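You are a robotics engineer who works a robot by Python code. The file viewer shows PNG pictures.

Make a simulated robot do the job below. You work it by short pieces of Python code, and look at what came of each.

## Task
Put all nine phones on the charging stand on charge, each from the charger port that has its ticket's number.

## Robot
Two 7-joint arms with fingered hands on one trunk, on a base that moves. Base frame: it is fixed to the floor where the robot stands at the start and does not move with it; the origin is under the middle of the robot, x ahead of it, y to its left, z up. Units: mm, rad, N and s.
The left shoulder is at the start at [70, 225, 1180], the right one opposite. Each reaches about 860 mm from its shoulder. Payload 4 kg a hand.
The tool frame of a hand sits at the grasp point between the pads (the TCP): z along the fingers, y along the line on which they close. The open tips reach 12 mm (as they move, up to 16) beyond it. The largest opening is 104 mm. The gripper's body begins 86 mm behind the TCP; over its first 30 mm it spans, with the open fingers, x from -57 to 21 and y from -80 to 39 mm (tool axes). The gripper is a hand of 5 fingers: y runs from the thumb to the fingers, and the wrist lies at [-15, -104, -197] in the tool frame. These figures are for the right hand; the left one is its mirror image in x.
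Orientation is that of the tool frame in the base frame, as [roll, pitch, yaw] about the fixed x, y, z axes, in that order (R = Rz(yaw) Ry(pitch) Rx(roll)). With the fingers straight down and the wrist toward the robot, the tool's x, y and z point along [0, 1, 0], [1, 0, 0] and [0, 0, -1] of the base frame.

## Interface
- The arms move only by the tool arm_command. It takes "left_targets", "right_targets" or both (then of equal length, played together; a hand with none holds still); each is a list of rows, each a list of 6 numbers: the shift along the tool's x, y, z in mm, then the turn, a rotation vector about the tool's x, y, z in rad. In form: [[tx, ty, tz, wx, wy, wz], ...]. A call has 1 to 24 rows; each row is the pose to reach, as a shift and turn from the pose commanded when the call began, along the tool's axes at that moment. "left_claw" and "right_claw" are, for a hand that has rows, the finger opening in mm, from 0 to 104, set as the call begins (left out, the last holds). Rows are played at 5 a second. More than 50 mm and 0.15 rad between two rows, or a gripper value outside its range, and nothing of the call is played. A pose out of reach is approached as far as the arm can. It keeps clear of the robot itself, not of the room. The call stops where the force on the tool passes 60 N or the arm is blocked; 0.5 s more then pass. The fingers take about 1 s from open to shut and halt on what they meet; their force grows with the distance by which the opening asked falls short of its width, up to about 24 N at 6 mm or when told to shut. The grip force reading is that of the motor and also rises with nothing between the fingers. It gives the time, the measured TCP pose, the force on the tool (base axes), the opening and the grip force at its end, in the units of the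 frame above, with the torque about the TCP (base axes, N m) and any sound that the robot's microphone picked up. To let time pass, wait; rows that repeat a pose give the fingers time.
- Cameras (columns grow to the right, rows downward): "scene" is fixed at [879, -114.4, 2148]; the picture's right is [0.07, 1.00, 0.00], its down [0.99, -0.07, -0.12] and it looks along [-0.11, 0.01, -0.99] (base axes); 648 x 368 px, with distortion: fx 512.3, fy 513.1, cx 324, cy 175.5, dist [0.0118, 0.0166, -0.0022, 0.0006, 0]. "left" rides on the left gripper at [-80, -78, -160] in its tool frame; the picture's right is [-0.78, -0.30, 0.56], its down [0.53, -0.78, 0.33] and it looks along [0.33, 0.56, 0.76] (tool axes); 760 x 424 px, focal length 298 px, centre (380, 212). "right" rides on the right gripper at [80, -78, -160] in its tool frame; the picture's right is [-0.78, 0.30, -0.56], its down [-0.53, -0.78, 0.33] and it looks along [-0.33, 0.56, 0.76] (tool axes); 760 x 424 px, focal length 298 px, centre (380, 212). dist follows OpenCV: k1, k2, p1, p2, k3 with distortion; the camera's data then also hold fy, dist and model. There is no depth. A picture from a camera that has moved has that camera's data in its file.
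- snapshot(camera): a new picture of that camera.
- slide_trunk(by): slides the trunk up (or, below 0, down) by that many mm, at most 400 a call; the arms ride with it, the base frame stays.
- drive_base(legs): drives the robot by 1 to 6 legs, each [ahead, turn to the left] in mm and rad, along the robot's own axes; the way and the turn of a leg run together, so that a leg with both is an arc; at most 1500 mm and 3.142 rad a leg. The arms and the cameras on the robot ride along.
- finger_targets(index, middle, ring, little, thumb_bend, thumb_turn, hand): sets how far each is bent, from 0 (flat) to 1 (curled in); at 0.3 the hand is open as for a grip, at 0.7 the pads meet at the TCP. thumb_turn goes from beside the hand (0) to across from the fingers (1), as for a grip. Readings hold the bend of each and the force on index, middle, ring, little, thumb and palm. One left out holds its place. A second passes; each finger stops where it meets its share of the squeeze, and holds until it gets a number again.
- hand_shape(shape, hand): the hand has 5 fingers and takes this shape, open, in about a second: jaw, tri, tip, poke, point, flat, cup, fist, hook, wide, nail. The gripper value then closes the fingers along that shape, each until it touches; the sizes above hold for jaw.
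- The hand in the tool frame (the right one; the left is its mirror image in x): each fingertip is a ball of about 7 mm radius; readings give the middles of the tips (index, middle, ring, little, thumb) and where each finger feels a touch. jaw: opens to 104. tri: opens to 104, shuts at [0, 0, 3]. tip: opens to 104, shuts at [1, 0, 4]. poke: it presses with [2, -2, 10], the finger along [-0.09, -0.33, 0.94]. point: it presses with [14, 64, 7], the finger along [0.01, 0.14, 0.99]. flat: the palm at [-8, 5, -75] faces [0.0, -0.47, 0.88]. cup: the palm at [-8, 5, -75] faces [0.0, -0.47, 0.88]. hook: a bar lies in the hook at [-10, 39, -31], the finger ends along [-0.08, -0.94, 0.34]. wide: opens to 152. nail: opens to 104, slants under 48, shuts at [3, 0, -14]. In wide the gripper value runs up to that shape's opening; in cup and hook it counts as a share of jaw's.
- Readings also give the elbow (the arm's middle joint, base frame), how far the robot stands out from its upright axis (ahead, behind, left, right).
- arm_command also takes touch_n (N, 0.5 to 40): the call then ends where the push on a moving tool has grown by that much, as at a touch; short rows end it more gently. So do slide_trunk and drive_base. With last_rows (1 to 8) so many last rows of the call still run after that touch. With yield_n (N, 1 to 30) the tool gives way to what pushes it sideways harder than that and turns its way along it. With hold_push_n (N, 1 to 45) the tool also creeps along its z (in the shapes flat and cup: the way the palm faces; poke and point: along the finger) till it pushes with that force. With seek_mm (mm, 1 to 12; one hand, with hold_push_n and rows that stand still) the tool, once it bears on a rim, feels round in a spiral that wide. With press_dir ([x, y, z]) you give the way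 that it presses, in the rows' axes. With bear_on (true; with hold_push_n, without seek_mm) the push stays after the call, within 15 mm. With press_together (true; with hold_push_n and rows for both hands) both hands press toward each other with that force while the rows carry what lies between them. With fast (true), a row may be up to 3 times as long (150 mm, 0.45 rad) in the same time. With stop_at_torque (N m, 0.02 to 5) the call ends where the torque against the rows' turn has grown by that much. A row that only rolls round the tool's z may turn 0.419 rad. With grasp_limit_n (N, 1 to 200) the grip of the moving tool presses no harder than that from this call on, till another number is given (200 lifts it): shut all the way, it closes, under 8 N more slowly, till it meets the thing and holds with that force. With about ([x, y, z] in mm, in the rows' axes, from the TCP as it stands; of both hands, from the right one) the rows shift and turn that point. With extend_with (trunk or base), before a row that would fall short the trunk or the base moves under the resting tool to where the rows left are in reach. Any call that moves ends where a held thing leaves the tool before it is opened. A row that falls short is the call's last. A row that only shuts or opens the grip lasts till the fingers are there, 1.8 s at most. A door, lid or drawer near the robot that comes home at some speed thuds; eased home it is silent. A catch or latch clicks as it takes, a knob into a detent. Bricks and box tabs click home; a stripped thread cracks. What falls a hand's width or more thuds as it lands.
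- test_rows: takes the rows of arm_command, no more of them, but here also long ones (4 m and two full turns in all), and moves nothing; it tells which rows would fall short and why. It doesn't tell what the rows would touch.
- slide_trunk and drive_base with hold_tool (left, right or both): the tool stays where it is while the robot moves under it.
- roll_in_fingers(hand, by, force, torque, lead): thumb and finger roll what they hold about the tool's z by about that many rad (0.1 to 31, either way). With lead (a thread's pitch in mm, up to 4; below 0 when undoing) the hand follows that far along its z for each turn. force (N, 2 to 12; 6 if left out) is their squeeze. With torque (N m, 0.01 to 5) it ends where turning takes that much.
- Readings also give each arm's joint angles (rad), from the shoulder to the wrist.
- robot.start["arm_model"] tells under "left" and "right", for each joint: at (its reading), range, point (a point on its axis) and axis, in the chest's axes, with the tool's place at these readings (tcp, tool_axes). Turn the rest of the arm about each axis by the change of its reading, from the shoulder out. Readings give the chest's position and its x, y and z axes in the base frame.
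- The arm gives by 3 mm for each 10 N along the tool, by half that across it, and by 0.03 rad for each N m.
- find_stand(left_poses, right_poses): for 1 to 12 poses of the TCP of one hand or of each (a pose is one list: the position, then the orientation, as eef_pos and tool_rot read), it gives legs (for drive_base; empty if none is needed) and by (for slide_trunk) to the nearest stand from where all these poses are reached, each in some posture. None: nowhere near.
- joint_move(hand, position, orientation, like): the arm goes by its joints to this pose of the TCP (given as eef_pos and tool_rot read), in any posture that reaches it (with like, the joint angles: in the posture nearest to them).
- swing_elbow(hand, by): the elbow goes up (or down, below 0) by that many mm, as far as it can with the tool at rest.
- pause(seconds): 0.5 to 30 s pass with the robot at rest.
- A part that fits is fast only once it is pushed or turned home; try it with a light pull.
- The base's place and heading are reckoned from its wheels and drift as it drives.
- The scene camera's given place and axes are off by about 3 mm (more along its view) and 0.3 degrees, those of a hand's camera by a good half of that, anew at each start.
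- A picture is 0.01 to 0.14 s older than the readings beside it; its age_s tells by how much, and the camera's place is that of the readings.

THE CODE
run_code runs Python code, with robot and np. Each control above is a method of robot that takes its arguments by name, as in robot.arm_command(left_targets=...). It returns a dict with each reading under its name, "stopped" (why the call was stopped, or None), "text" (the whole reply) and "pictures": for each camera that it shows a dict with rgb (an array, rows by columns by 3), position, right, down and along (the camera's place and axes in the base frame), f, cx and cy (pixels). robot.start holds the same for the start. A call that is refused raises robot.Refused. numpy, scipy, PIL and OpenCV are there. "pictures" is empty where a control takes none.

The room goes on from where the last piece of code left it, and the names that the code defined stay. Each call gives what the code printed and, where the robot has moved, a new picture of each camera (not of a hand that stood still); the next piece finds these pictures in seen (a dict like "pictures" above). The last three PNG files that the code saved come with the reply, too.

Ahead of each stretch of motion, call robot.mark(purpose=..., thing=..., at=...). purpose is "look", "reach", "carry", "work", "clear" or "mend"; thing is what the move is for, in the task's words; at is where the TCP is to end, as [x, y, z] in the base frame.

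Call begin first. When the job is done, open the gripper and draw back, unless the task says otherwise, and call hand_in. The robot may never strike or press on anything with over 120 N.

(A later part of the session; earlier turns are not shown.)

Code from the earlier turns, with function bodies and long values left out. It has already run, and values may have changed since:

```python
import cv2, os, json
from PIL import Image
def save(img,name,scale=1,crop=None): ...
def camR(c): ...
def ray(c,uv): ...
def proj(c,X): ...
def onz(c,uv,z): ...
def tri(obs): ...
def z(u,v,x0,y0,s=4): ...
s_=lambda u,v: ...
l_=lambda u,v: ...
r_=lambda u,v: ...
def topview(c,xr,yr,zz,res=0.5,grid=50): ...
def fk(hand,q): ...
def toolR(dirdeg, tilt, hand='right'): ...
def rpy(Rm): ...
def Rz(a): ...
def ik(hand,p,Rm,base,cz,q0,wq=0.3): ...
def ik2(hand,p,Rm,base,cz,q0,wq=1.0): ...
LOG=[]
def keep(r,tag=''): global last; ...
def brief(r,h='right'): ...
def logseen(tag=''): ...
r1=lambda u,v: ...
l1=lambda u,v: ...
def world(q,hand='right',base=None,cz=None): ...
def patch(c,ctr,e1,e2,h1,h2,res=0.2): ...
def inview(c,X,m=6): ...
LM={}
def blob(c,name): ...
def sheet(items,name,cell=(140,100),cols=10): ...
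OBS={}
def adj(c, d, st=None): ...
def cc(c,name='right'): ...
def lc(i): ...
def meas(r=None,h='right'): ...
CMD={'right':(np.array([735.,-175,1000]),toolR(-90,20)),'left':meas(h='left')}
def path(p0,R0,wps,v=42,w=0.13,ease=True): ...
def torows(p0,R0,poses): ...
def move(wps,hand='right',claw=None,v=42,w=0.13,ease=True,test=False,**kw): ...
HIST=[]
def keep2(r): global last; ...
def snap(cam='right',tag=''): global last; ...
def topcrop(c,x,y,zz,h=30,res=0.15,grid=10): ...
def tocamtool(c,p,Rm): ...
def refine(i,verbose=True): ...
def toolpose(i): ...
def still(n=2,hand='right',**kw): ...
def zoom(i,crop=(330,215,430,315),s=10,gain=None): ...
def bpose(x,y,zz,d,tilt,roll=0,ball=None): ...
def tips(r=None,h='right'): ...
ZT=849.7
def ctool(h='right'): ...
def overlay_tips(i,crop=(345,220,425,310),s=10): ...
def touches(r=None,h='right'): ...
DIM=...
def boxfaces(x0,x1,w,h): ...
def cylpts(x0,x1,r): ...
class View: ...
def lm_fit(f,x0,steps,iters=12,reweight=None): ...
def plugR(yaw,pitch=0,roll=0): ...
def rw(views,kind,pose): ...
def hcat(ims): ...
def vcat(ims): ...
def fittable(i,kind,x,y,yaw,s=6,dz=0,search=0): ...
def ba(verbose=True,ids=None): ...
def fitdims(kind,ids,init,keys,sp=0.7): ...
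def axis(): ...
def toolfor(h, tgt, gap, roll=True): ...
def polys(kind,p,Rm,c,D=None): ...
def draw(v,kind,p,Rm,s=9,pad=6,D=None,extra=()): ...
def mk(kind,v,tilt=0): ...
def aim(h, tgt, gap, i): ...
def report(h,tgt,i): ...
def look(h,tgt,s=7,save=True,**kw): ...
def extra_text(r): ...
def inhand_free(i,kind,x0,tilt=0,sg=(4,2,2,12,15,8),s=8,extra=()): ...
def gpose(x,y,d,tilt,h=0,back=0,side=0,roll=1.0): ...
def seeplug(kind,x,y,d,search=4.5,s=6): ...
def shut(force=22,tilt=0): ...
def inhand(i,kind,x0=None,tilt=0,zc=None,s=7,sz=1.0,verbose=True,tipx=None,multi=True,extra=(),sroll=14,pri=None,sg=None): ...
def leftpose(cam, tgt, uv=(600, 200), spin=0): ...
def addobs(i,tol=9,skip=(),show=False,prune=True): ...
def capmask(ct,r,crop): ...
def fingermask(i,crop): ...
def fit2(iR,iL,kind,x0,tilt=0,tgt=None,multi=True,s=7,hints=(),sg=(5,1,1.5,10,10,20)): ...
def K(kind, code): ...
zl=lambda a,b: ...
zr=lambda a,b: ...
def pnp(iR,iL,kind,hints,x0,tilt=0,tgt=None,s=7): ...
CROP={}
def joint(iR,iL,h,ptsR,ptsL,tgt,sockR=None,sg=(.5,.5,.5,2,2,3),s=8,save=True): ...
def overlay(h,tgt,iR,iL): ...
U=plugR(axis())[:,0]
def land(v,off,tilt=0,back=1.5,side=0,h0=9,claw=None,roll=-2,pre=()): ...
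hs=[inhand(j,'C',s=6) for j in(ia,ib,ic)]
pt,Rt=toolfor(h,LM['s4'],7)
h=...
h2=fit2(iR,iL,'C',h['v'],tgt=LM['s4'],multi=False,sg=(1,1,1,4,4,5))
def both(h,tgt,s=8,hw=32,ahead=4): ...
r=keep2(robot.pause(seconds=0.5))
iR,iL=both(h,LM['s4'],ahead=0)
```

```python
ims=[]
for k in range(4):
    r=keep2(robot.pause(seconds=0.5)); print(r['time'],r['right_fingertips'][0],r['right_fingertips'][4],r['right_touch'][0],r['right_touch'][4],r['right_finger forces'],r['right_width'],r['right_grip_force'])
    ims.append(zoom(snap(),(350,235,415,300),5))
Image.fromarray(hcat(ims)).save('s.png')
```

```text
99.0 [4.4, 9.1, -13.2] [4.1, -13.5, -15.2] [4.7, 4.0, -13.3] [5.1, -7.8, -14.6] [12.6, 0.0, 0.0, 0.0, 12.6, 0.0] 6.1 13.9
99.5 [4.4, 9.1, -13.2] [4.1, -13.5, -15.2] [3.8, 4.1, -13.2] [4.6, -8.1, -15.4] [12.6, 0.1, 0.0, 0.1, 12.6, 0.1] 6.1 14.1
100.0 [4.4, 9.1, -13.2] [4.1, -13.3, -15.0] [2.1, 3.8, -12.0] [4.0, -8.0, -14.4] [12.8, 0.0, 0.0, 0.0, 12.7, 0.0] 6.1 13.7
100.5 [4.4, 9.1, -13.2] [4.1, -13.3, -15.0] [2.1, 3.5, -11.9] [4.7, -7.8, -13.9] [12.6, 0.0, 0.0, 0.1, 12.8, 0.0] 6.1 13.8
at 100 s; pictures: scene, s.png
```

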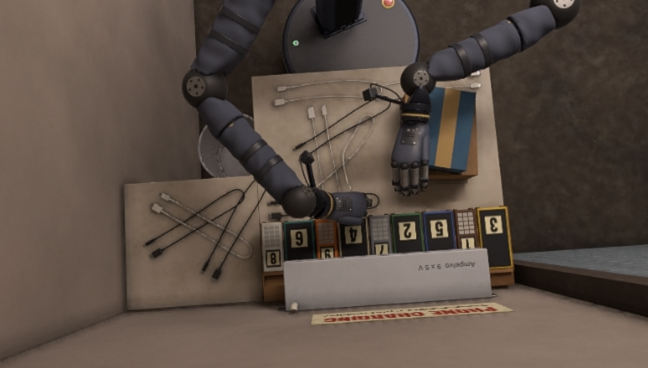

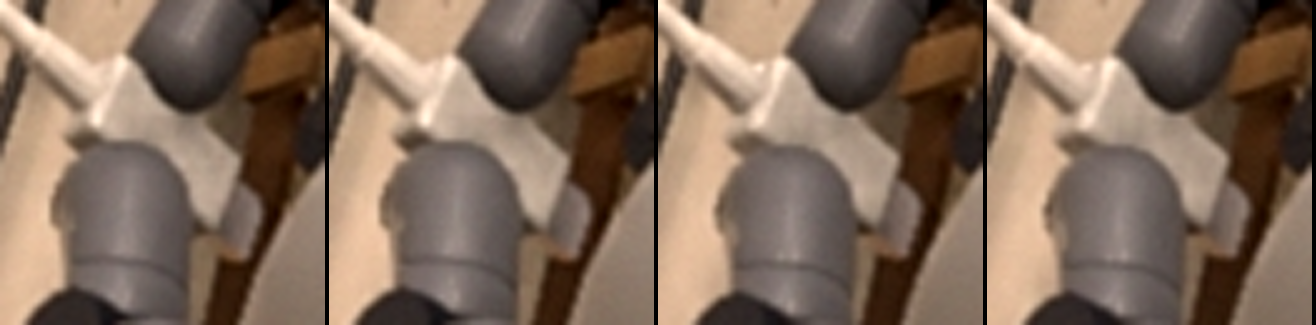

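```python
h=mk('C',[3.0,-2.3,-12.3,-10,-2,-5])
iR,iL=both(h,LM['s4'],ahead=0)
h2=fit2(iR,iL,'C',h['v'],tgt=LM['s4'],multi=True,sg=(2,1,1.5,6,6,8)); Image.fromarray(h2['im']).save('l.png')
```

```text
pic 59 ['p1', 'p2', 'p3', 's9', 't1', 't3'] shift [ 0.1  0.4 -0. ] rot [-0.4  1.9  2. ] rms 0.1
tip vs socket (in,left,up) [-10.5  -3.    0.9] roll,pitch-up,yaw [  1.1   5.3 -10.4]
fit2 [  2.31  -2.04 -12.2   -7.15  -6.56  -7.46] tip [-14.58  -4.16 -10.24] cost 735
tip vs socket (in,left,up) [-9.6 -1.8 -0.3] roll,pitch-up,yaw [-1.8  1.1 -7.1]
at 100 s; pictures: s.png, l.png
```

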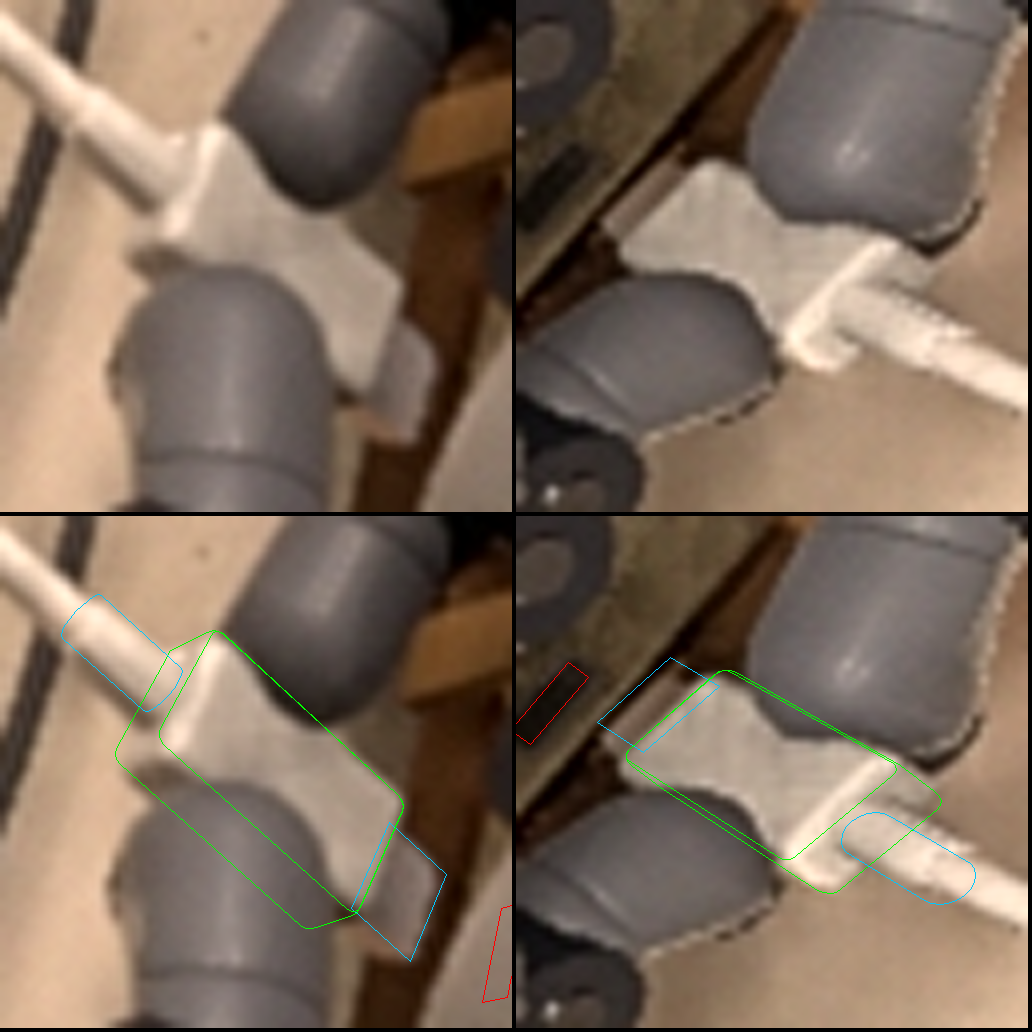

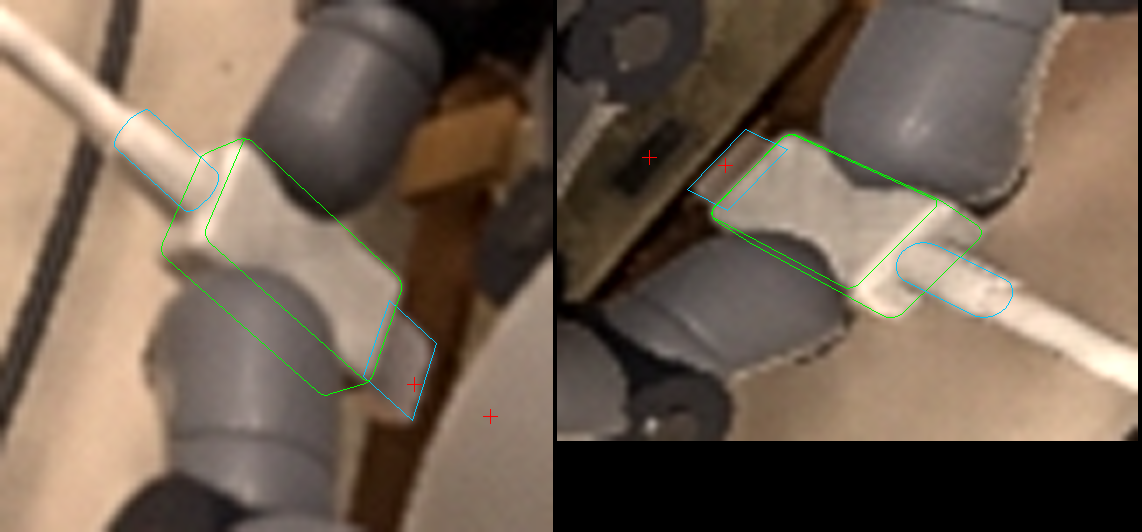

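```python
DIM['C']['l']=6.1; h=mk('C',h2['v'])
robot.mark(purpose='work',thing='phone 4 socket',at=[833,-50,896])
r=move([aim(h,LM['s4'],2.0,iR)],v=5,w=0.06,touch_n=2.5); tips(); touches()
def two(h,tgt,multi=True,sg=(2,1,1.5,6,6,8),s=7,name='s.png',raw=True):
    global iR,iL
    iR=snap(); iL=snap('left'); addobs(iR); refine(iR,False); addobs(iL); refine(iL,False)
    n=fit2(iR,iL,h['kind'],h['v'],tilt=h['tilt'],tgt=tgt,multi=multi,sg=sg,s=s)
    pv,Rv=toolpose(iR); P_,R_=pv+Rv@n['p'],Rv@n['R']; ims=[]; hw=30 if h['kind']!='A' else 36
    for j in(iR,iL):
        u_=proj(lc(j),P_+R_[:,0]*3).round().astype(int); CROP[j]=(u_[0]-hw,u_[1]-hw,u_[0]+hw,u_[1]+hw,s); ims.append(zoom(j,CROP[j][:4],s))
    Image.fromarray(vcat([hcat(ims),overlay(n,tgt,iR,iL)])).save(name); print([k[1] for k in OBS if k[0]==iR],len([k for k in OBS if k[0]==iL])); return n
h=two(h,LM['s4'])
```

```text
t 101.8 stop None pos [828.3, -49.5, 895.2] rot [3.028, 0.132, -3.037] F [0.1, 0.2, 0.1] w 6.1 gf 13.9 ff [12.6, 0.1, 0.0, 0.0, 12.8, 0.0]
tips tool [  4.4   9.1 -13.2] [  4.1 -13.3 -15. ] world [821.3 -42.6 908.6] [824.1 -64.9 907.9]
touch [(0, [1.4, 4.0, -11.3], [825.1, -47.1, 906.6]), (4, [3.9, -8.2, -14.3], [823.7, -59.8, 907.8])]
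fit2 [  1.76  -2.74 -11.13  -4.86  -1.91  -7.1 ] tip [-14.9   -4.15 -10.57] cost 754
tip vs socket (in,left,up) [-2.   0.3 -0.5] roll,pitch-up,yaw [0.1 5.1 1.6]
['p1', 'p2', 'p3', 's9', 't3'] 15
at 102 s; pictures: scene, right, s.png
```

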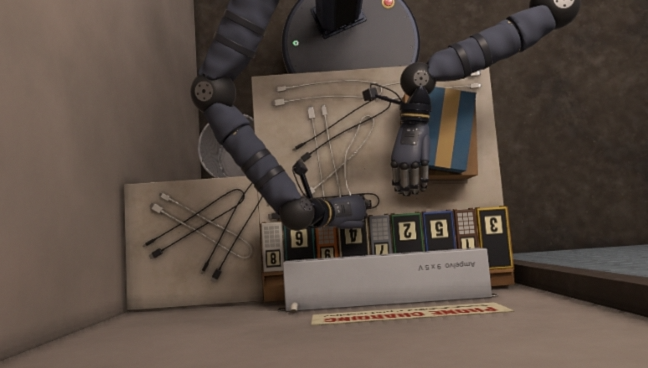

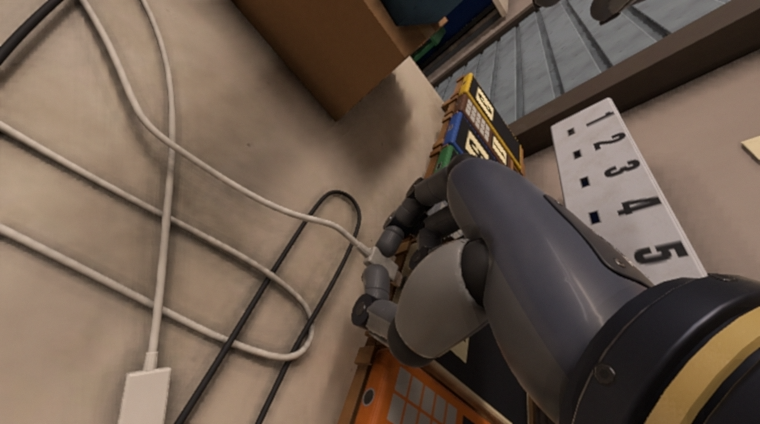

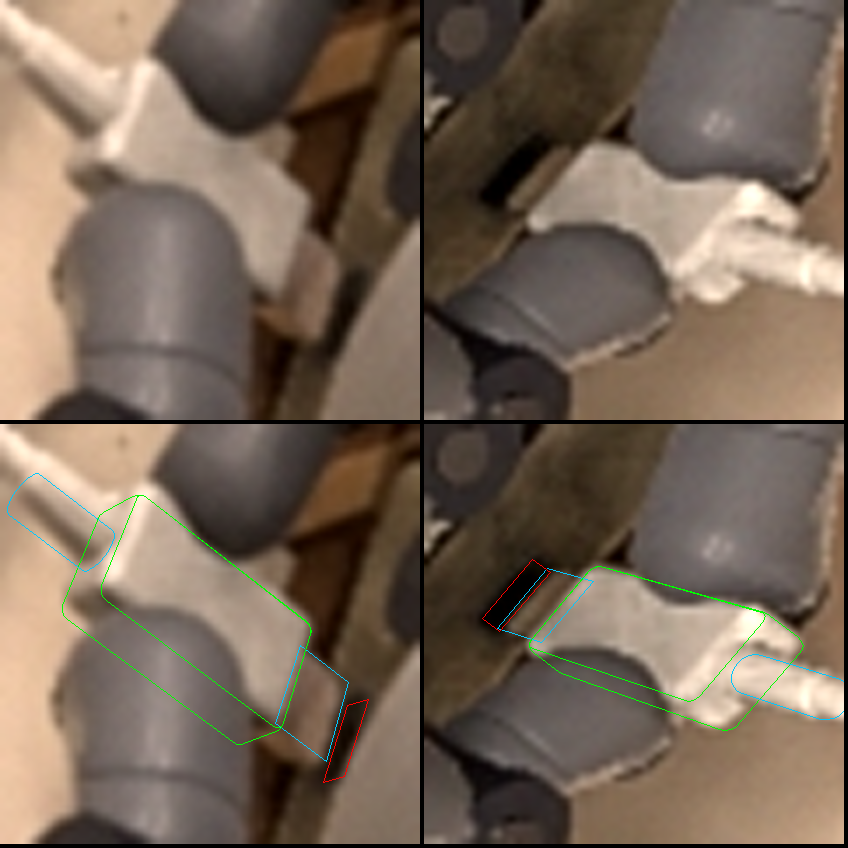

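```python
ims=[]
for j,n in((iR,'s4'),(iR,'s9'),(iL,'s4')):
    im,X=patch(lc(j),LM[n],[0,-1,0],[0,0,-1],11,9,0.05); g=im.astype(float); im=np.clip(g*230/np.percentile(g,97),0,255).astype(np.uint8).copy()
    if n=='s4': cv2.rectangle(im,(220-88,180-27),(220+88,180+27),(255,0,0),1)
    else: cv2.circle(im,(220,180),56,(255,0,0),1)
    ims.append(im)
Image.fromarray(vcat([hcat(ims),zoom(iR,(380,250,425,300),14)])).save('s.png')
print(toolpose(iR)[0],meas()[0],CMD['right'][0],LOG[iR]['pn'],LOG[iR]['pn'][3:]*1000)
```

```text
[827.38 -49.13 894.17] [828.3 -49.5 895.2] [828.77 -49.71 897.22] [-0.64 -0.74  0.71 -0.    0.    0.  ] [-0.77  1.16  1.91]
at 102 s; pictures: s.png
```

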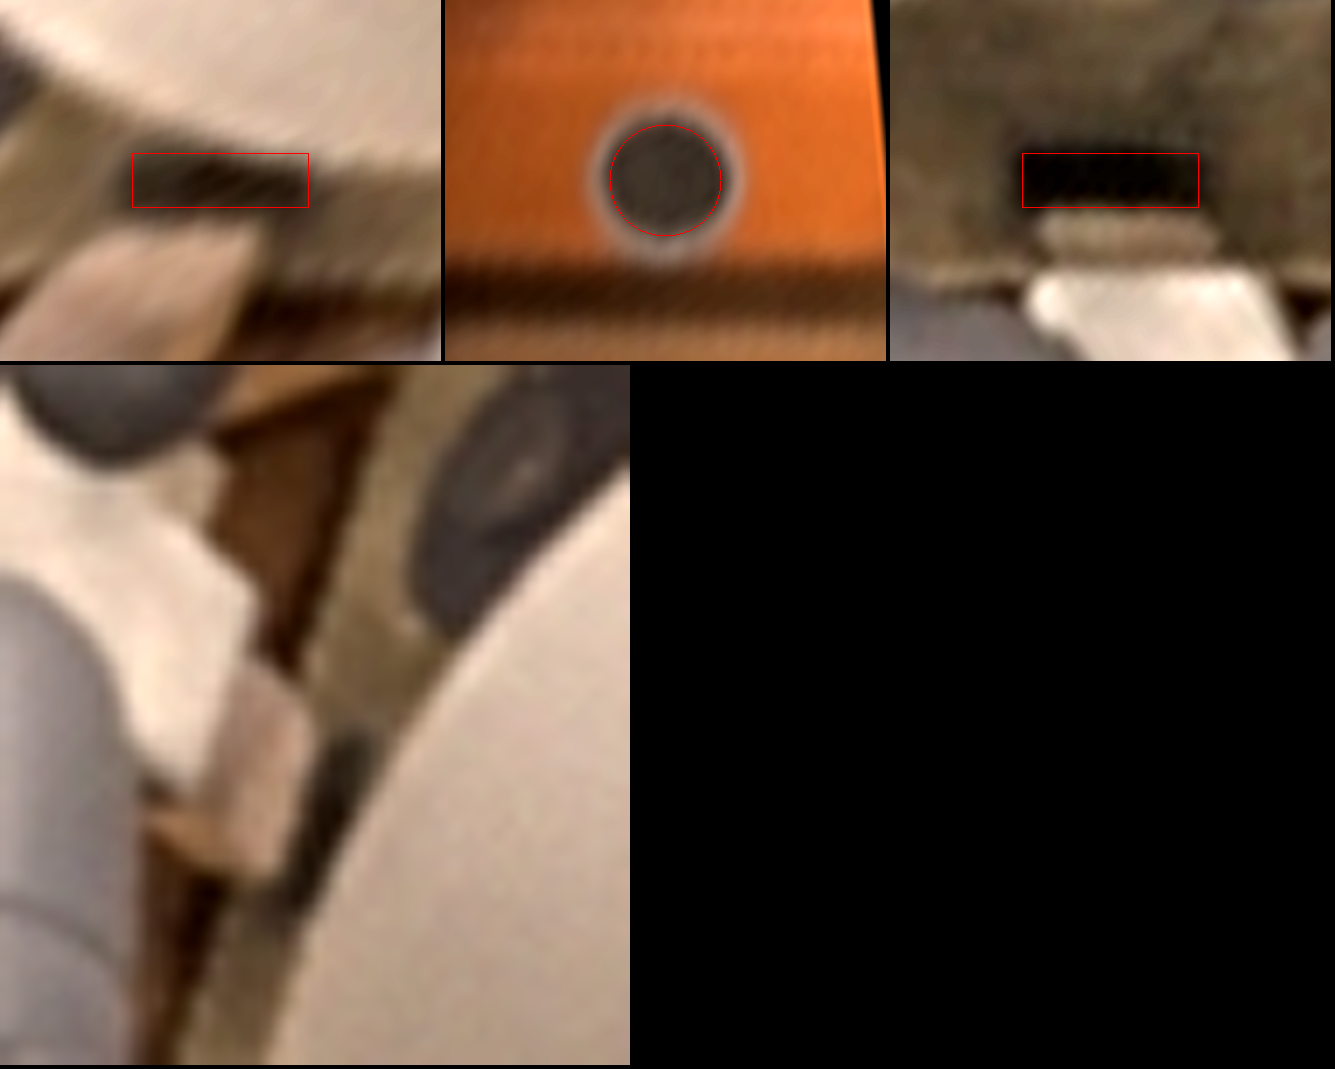

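```python
def facepair(tgt,kind,js=None,hw=13,hh=10,name='s.png',extra=None):
    ims=[]; res=0.05; D=DIM[kind]
    for j in js or (iR,iL):
        c=lc(j); im,X=patch(c,tgt,[0,-1,0],[0,0,-1],hw,hh,res); g=im.astype(float); im=(255*np.clip(g/np.percentile(g,98),0,1)**0.75).astype(np.uint8).copy(); cx,cy=int(hw/res),int(hh/res)
        if kind=='B': cv2.circle(im,(cx,cy),int(D['w']/2/res),(255,0,0),1)
        else: cv2.rectangle(im,(cx-int(D['w']/2/res),cy-int(D['h']/2/res)),(cx+int(D['w']/2/res),cy+int(D['h']/2/res)),(255,0,0),1)
        d=tgt-c['position']; cv2.putText(im,'left %.2f down %.2f'%(d[1]/d[0],-d[2]/d[0]),(4,14),0,.5,(0,255,255),1); ims.append(im)
    top=hcat(ims); Image.fromarray(top if extra is None else vcat([top,extra])).save(name)
def pair(h,tgt,s=6):
    global iR,iL
    iR=snap(); iL=snap('left'); addobs(iR); refine(iR,False); addobs(iL); refine(iL,False); pv,Rv=toolpose(iR); P_=pv+Rv@h['p']; ims=[]; hw=36
    for j in(iR,iL):
        u_=proj(lc(j),P_+[3,0,0]).round().astype(int); CROP[j]=(u_[0]-hw,u_[1]-hw,u_[0]+hw,u_[1]+hw,s); ims.append(zoom(j,CROP[j][:4],s))
    facepair(tgt,h['kind'],extra=hcat(ims)); print('tool',pv,'cmd',CMD['right'][0]); report(h,tgt,iR)
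h=mk('C',h2['v'])
p0,R0=CMD['right']; pa=p0+[1.2,0.2,0.7]
r=move([(pa,R0),(pa+U*9,R0)],v=1.2,ease=False,touch_n=3.5); tips(); touches(); print(extra_text(r))
pair(h,LM['s4'])
```

```text
t 103.3 stop stopped in row 5 (right hand): the force on the tool changed by as much as was asked; the commanded pose now lies on the row's line, as far along as the tool got pos [830.3, -50.8, 896.4] rot [3.028, 0.135, -3.035] F [-0.5, -0.9, 0.4] w 6.1 gf 13.9 ff [12.8, 0.0, 0.1, 0.0, 13.1, 0.1]
tips tool [  4.4   9.1 -13.2] [  4.1 -13.3 -15. ] world [823.3 -44.  909.8] [826.1 -66.3 909.1]
touch [(0, [1.6, 4.0, -12.7], [826.7, -48.6, 909.1]), (4, [3.6, -7.7, -15.1], [825.9, -60.7, 909.9])]
["stopped in row 5 (right hand): the force on the tool changed by as much as was asked; the commanded pose now lies on the row's line, as far along as the tool got"]
tool [830.18 -49.35 895.69] cmd [830.3 -50.8 896.4]
tip vs socket (in,left,up) [0.1 0.1 0.6] roll,pitch-up,yaw [-0.1  0.3 -0.1]
at 103 s; pictures: scene, right, s.png
```

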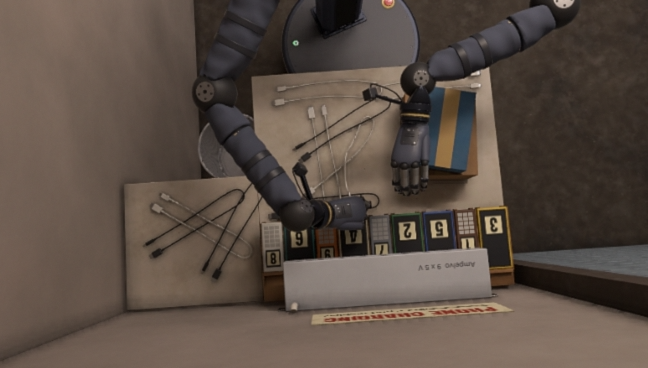

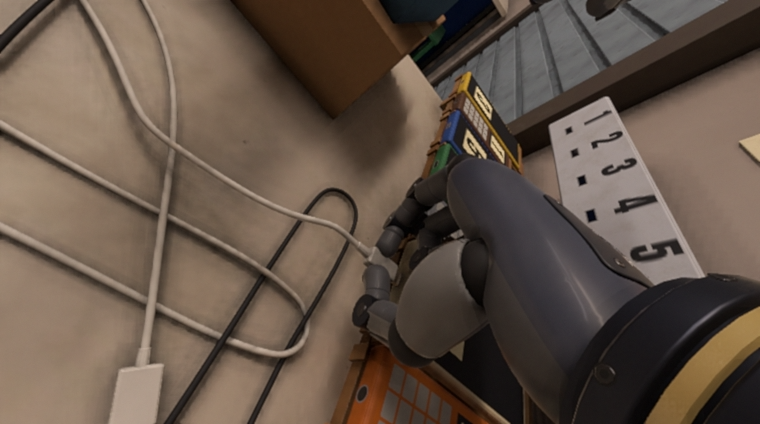

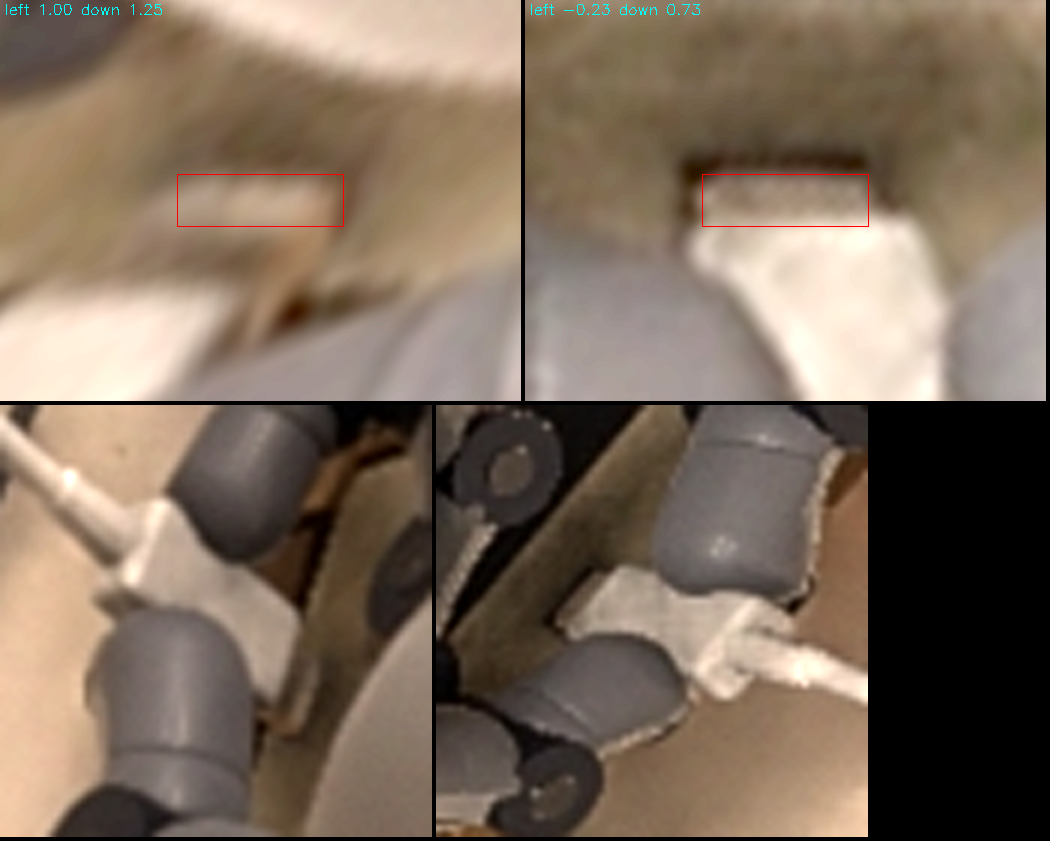

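```python
ims=[]
for k in range(2):
    p0,R0=CMD['right']; r=move([(p0+U*2.0,R0)],v=1.0,ease=False,touch_n=9); tips(); touches(); print(extra_text(r))
    pair(h,LM['s4']); ims.append(np.array(Image.open('s.png')))
    if r['stopped']: break
Image.fromarray(cv2.resize(hcat(ims),None,fx=.8,fy=.8,interpolation=cv2.INTER_AREA)).save('s.png')
```

```text
t 104.2 stop None pos [830.7, -50.6, 896.2] rot [3.029, 0.132, -3.034] F [-3.4, 0.0, -1.0] w 6.1 gf 14.1 ff [12.6, 0.0, 0.1, 0.0, 13.2, 0.0]
tips tool [  4.4   9.1 -13.2] [  4.1 -13.3 -15. ] world [823.7 -43.8 909.6] [826.5 -66.  909. ]
touch [(0, [3.3, 3.8, -12.8], [825.5, -48.8, 908.8]), (4, [3.3, -8.0, -14.2], [826.7, -60.6, 908.9])]
[]
tool [830.73 -48.99 895.45] cmd [832.3  -50.81 896.4 ]
tip vs socket (in,left,up) [0.7 0.5 0.4] roll,pitch-up,yaw [-0.1  0.2  0. ]
t 105.3 stop None pos [832.0, -49.5, 898.7] rot [3.029, 0.132, -3.031] F [-8.4, -0.1, -0.9] w 6.2 gf 13.4 ff [13.8, 0.0, 0.0, 0.0, 12.1, 0.0]
tips tool [  4.4   9.1 -13.2] [  2.3 -13.8 -14.9] world [825.  -42.7 912.1] [829.7 -65.2 911.5]
touch [(0, [1.9, 4.1, -10.4], [828.4, -47.0, 909.2]), (4, [2.5, -8.2, -14.8], [828.8, -59.7, 912.0])]
[]
tool [831.52 -48.45 896.42] cmd [834.3  -50.82 896.4 ]
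tip vs socket (in,left,up) [1.5 1.1 1.3] roll,pitch-up,yaw [-0.1  0.2  0.2]
at 106 s; pictures: scene, s.png
```

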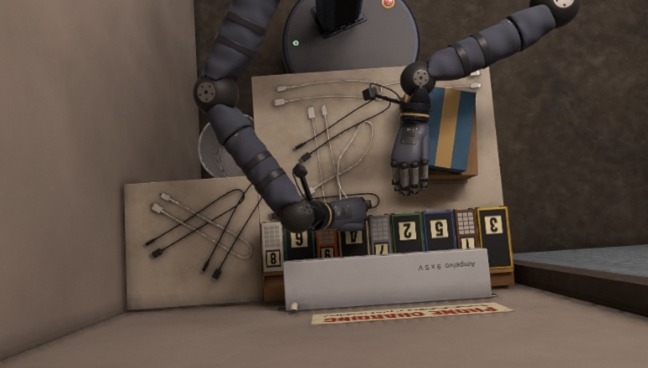

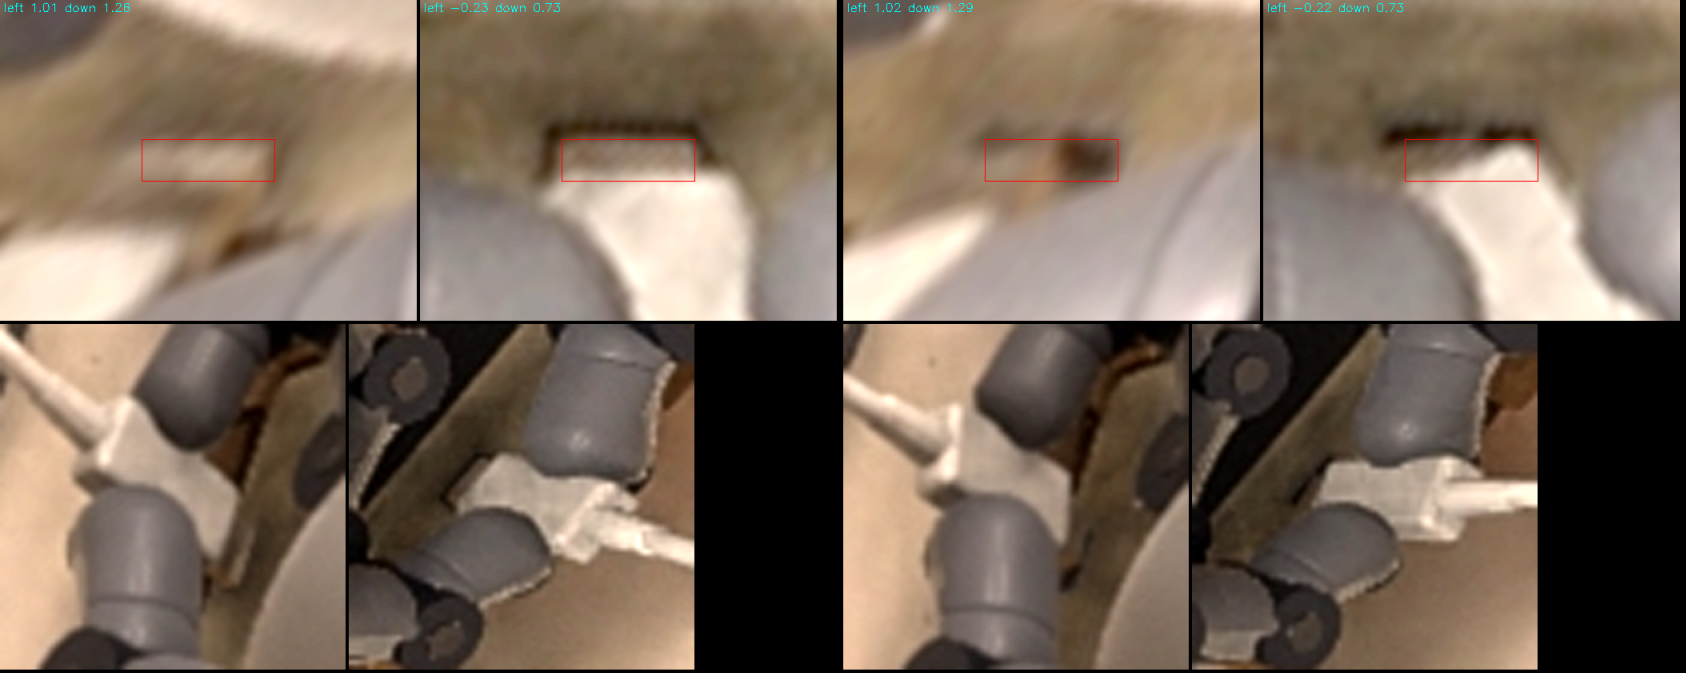

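```python
robot.mark(purpose='mend',thing='phone 4 socket',at=[825,-50,896])
p0,R0=CMD['right']; print(HIST[-1]['right_wrist_torque'],HIST[-2]['right_wrist_torque'],HIST[-3]['right_wrist_torque'])
js=[(iR-6,iL-6),(iR-4,iL-4),(iR-2,iL-2),(iR,iL)]; print([(LOG[a]['cam'],LOG[a]['r']['time'],LOG[b]['cam']) for a,b in js])
rows=[]
for a,b in js:
    row=[]
    for j in(a,b):
        u_=proj(lc(j),LM['s4']).round().astype(int) if j==a else proj(lc(js[0][1]),LM['s4']).round().astype(int)
        im=zoom(j,(u_[0]-20,u_[1]-16,u_[0]+16,u_[1]+16),12); im=(255*(im/255.)**0.6).astype(np.uint8); row.append(im)
    rows.append(vcat(row))
Image.fromarray(hcat(rows)).save('s.png')
r=move([(p0-U*7,R0)],v=4)
```

```text
[0.02, -0.06, 0.03] [0.01, -0.06, -0.07] [0.03, -0.06, -0.03]
[('right', 101.8, 'left'), ('right', 103.3, 'left'), ('right', 104.2, 'left'), ('right', 105.3, 'left')]
t 106.8 stop None pos [829.1, -49.5, 895.9] rot [3.03, 0.131, -3.033] F [-0.1, -0.4, 0.1] w 6.5 gf 13.9 ff [11.2, 0.0, 0.0, 0.0, 11.5, 0.0]
at 107 s; pictures: scene, right, s.png
```

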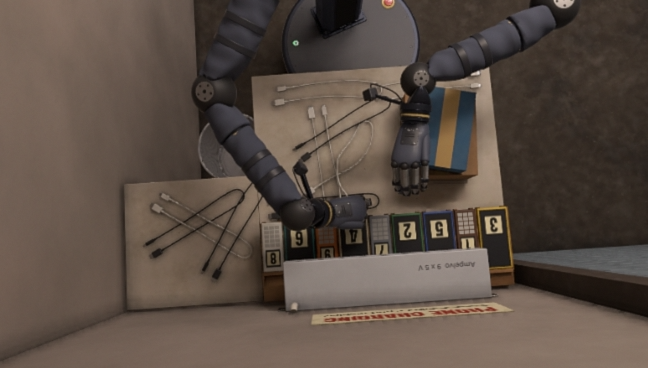

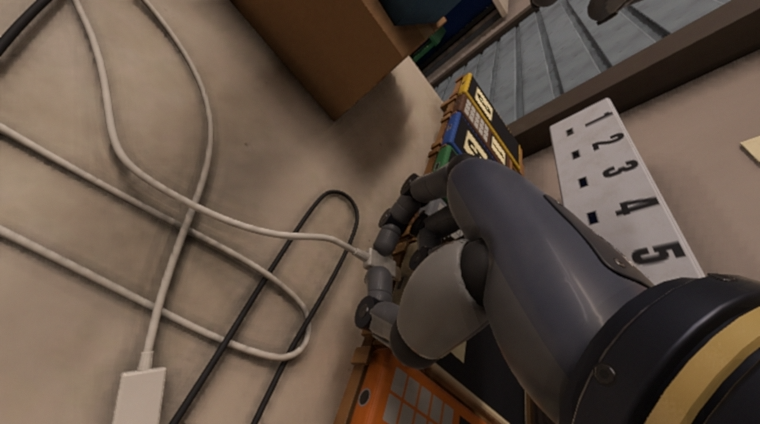

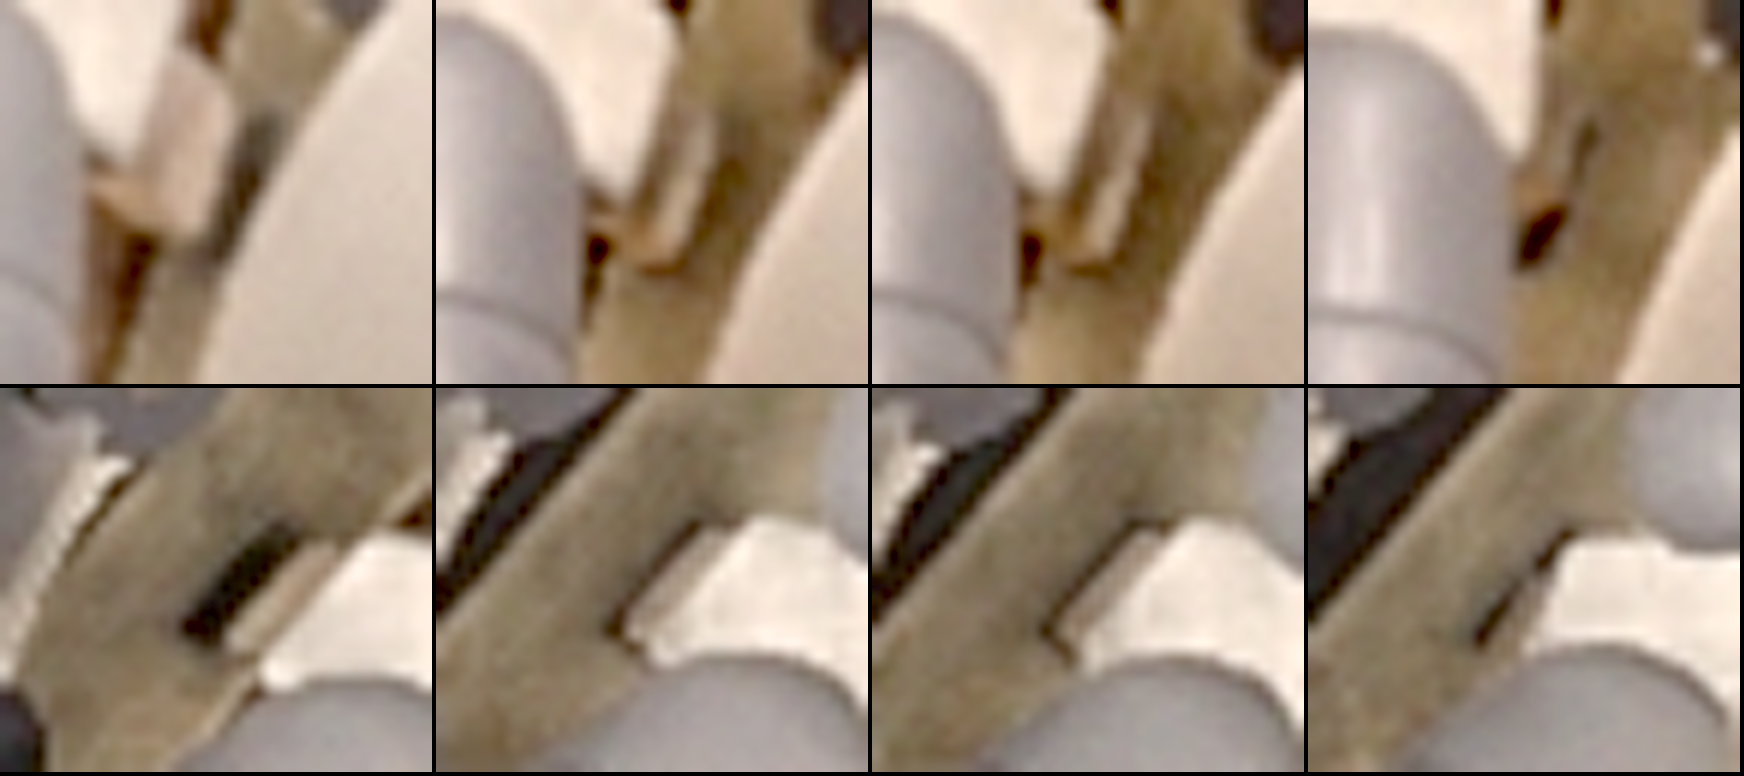

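```python
p0,R0=CMD['right']
r=move([(p0-U*4,R0)],v=1,ease=False,claw=0,grasp_limit_n=24); tips(); touches()
h=mk('C',[2.5,-1.5,-10.5,5,-5,-28])
h=two(h,LM['s4'],sg=(3,1,1.5,10,10,10))
```

```text
t 108.1 stop None pos [824.5, -48.9, 895.6] rot [3.03, 0.131, -3.033] F [0.5, -0.4, -0.4] w 6.7 gf 23.6 ff [21.2, 0.1, 0.0, 0.0, 21.1, 0.0]
tips tool [  4.3   8.6 -14.4] [  4.6 -12.3 -15.6] world [817.5 -42.7 910.2] [819.6 -63.5 909. ]
touch [(0, [2.2, 4.2, -10.3], [820.6, -46.3, 905.9]), (4, [4.1, -6.7, -13.9], [819.7, -57.7, 908.0])]
fit2 [  3.3   -1.75 -12.15  -5.62  -2.06 -14.59] tip [-13.34  -3.39 -11.55] cost 1160
tip vs socket (in,left,up) [-7.1  1.5  1.7] roll,pitch-up,yaw [-7.3  5.   1. ]
['p1', 'p2', 'p3', 's9', 't3'] 13
at 108 s; pictures: scene, right, s.png
```

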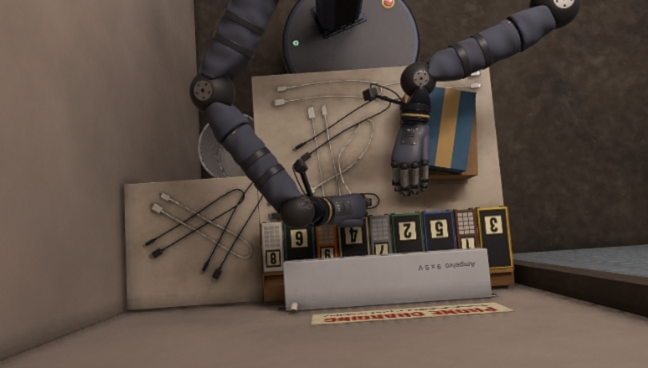

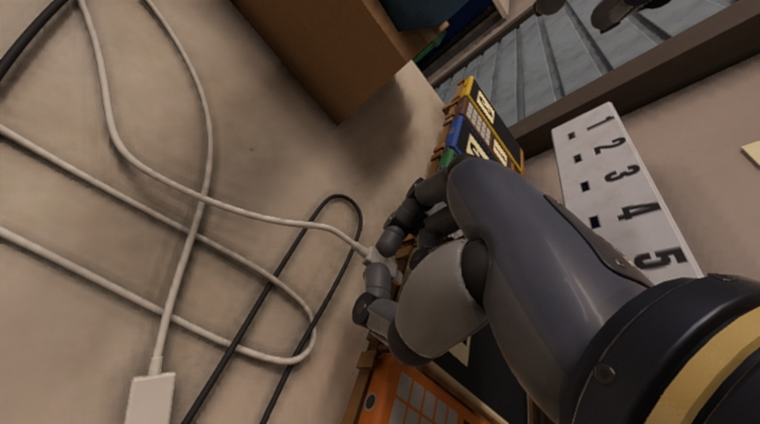

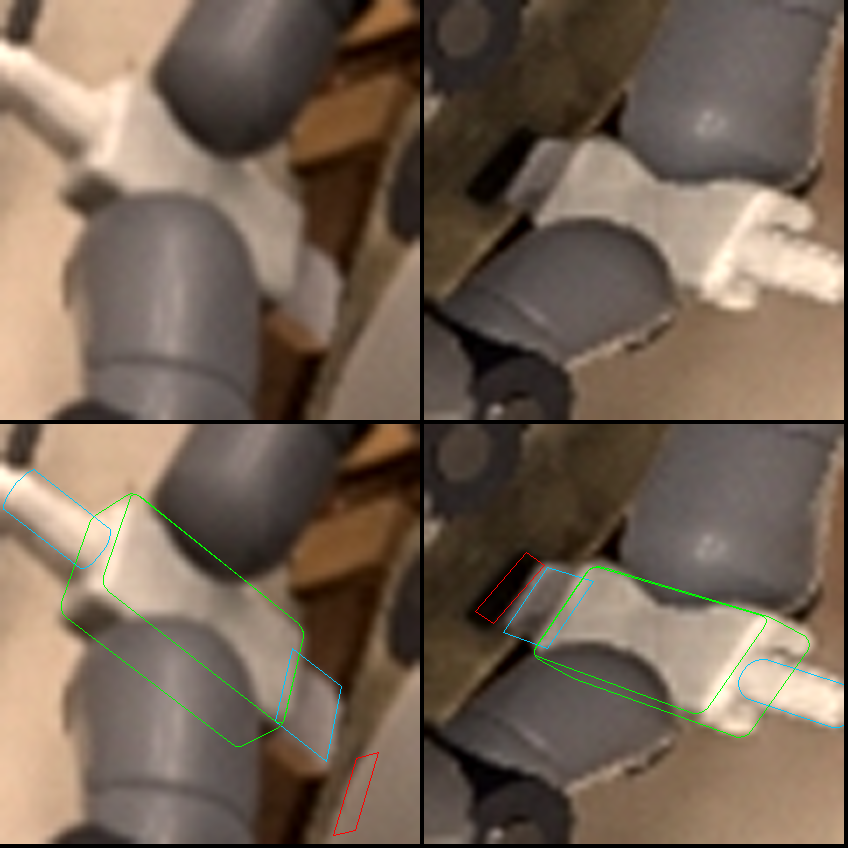

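```python
Image.fromarray(hcat([zoom(iR,(335,170,475,375),4),zoom(iL,(545,95,725,275),5)])).save('s.png')
```

```text
at 108 s; pictures: s.png
```

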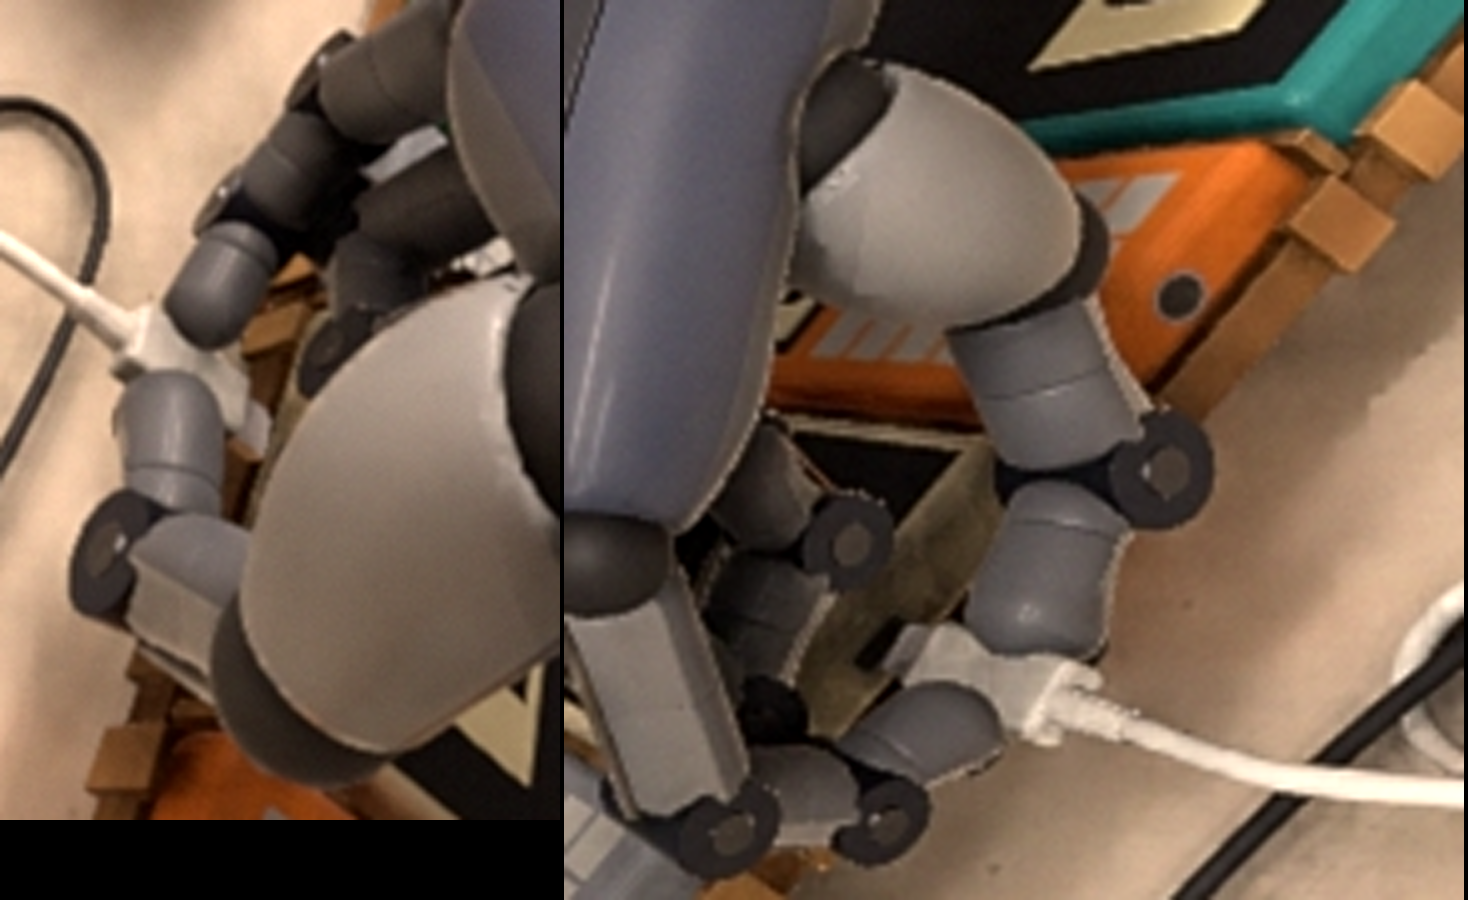

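```python
pv,Rv=toolpose(iR); cL=tocamtool(lc(iL),pv,Rv); cR=ctool()
zr=lambda a,b:(cR,z(a,b,335,170,4)); zl=lambda a,b:(cL,z(a-564,b,545,95,5))
for k,o in dict(thumbIP=[zr(106,553),zl(1166,470)],midDIP=[zr(326,350),zl(851,543)],idxDIP=[zr(212,205),zl(886,820)],idxPIP=[zr(312,75),zl(730,828)]).items(): print(k,*tri(o))
def onx(c,uv,x): o,d=ray(c,uv); return o+d*(x-o[0])/d[0]
print('thumb IP far cap at x=-6,-9',onx(*zl(1035,485),-6),onx(*zl(1035,485),-9), 'cap radius',50/5*np.linalg.norm(cL['position']-[14,-38,-21])/298/1.25)
print(last['right_fingertips'])
```

```text
thumbIP [ 10.35 -34.34 -22.34] [[0.0, -0.0], [0.0, 0.0]]
midDIP [ -1.12  -3.01 -41.55] [[0.7, -0.0], [0.6, 0.2]]
idxDIP [  8.94  24.62 -15.65] [[0.9, -0.0], [1.0, 0.3]]
idxPIP [ 10.22  41.04 -35.46] [[0.5, -0.0], [0.5, 0.2]]
thumb IP far cap at x=-6,-9 [ -6.   -30.57 -20.98] [ -9.   -32.54 -18.15] cap radius 7.572557347443642
[[4.3, 8.6, -14.4], [-9.4, -2.1, -58.2], [-25.7, -5.1, -65.8], [-36.3, -5.7, -70.5], [4.6, -12.3, -15.6]]
at 108 s; pictures: none, as the robot has not moved
```

```python
robot.mark(purpose='mend',thing='white cable, phone plug',at=[750,-25,844])
p0,R0=CMD['right']; pg,Rg=gpose(750,-25,-12,0,h=0,back=0,roll=2)
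r=move([((795,-45,893),R0),(pg+[3,0,14],Rg)],v=25,w=0.1)
r=move([(pg+[0,0,-3],Rg)],v=4,ease=False,touch_n=2.5); tips(); touches()
p0,R0=CMD['right']; pg,Rg=gpose(750,-25,-12,0,h=3.5,back=0,roll=-2)
r=move([(pg,Rg)],claw=21,v=2,w=0.05,ease=False); tips(); touches()
def findplug(i,kind,x,y,d,rad=14,dr=20,s=6):
    # wide search for a plug that lies on the table, by outline contrast, then the fine fit
    c=lc(i); D=DIM[kind]; zt=ZT+D['H']*(0.5 if kind=='B' else 0.93); res=0.5; H_=rad+30
    im,X=patch(c,[x,y,zt],[1,0,0],[0,1,0],H_,H_,res); g=im.astype(np.float32).mean(2)
    u=proj(c,X.reshape(-1,3)).round().astype(int); ok=(u[:,0]>=0)&(u[:,0]<c['rgb'].shape[1])&(u[:,1]>=0)&(u[:,1]<c['rgb'].shape[0])
    if LOG[i]['cam']=='right':
        M=fingermask(i,(0,0,760,424)); ok&=~M[np.clip(u[:,1],0,423),np.clip(u[:,0],0,759)]
    ok=ok.reshape(g.shape).astype(np.float32); lg=np.log(g+8); best=[]
    yy,xx=np.mgrid[-50:51,-50:51]*res
    for a in np.arange(d-dr,d+dr+1,4):
        ca,sa=np.cos(np.radians(a)),np.sin(np.radians(a)); al,la=xx*ca+yy*sa,-xx*sa+yy*ca
        ins=((abs(al)<D['L']/2-.5)&(abs(la)<D['W']/2-.5)); out=((abs(al)<D['L']/2+3.5)&(abs(la)<D['W']/2+3.5))&~((abs(al)<D['L']/2+.8)&(abs(la)<D['W']/2+.8))&~((al<0)&(abs(la)<3))
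        F=lambda k,v:cv2.filter2D(v,-1,k.astype(np.float32))
        ni,no=F(ins,ok),F(out,ok); sc=(F(ins,lg*ok)/(ni+1)-F(out,lg*ok)/(no+1))*np.sqrt(np.clip(ni,0,None)/ins.sum())
        sc=sc*(1 if WHITE else -1); sc[np.hypot(X[...,0]-x,X[...,1]-y)>rad]=-9; sc[ni<0.5*ins.sum()]=-9
        j=np.unravel_index(sc.argmax(),sc.shape); best.append((sc[j],X[j][0],X[j][1],a))
    b=max(best); return fittable(i,kind,*b[1:],s=s)
WHITE=True
def seeplug(kind,x,y,d,rad=14,dr=20,s=6):
    i=snap(); addobs(i); refine(i,False); pv,Rv=toolpose(i)
    v,im=findplug(i,kind,x,y,d,rad,dr,s); off=pv-CMD['right'][0]
    print('plug',v,'in tool',(Rv.T@(np.r_[v[:2],ZT+DIM[kind]['H']/2]-pv)).round(1),'hand dir',round(np.degrees(np.arctan2(-Rv[1,0],-Rv[0,0])),1),'off',off,len([k for k in OBS if k[0]==i]))
    Image.fromarray(hcat([im,topcrop(lc(i),v[0],v[1],ZT+6,h=55,res=0.25,grid=20)])).save('s.png')
    return v,off,i
v,off,i=seeplug('C',755,-25,-12)
```

```text
t 109.7 stop None pos [757.3, -24.8, 857.3] rot [3.108, -0.008, 2.931] F [0.5, -0.3, -0.1] w 4.6 gf 23.8 ff [24.0, 0.0, 0.0, 0.0, 24.2, 0.0]
t 111.3 stop stopped in row 5 (right hand): the force on the tool changed by as much as was asked; the commanded pose now lies on the row's line, as far along as the tool got pos [754.8, -22.2, 847.2] rot [3.108, -0.007, 2.933] F [0.8, 0.4, 0.5] w 4.6 gf 24.4 ff [25.1, 0.0, 0.0, 0.2, 25.7, 0.0]
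tips tool [  3.8   9.5 -12.9] [  3.5 -10.9 -15.5] world [753.  -12.6 860.4] [749.1 -32.7 862.3]
touch [(0, [0.8, 3.8, -7.2], [754.8, -18.6, 854.5]), (4, [4.1, -7.7, -12.4], [749.2, -29.3, 859.4])]
t 112.1 stop None pos [753.3, -27.4, 845.7] rot [-3.105, 0.001, 2.929] F [0.0, -0.1, -0.1] w 13.3 gf 0.1 ff [0.0, 0.0, 0.0, 0.1, 0.0, 0.1]
tips tool [  3.1  13.4 -13.3] [  4.2 -16.1 -14.4] world [753.2 -13.2 858.5] [745.9 -41.7 860.7]
touch None
plug [756.42 -26.23 -16.96] in tool [-2.8  0.1 -8. ] hand dir -12.1 off [ 0.81 -0.99 -1.89] 9
at 112 s; pictures: scene, right, s.png
```

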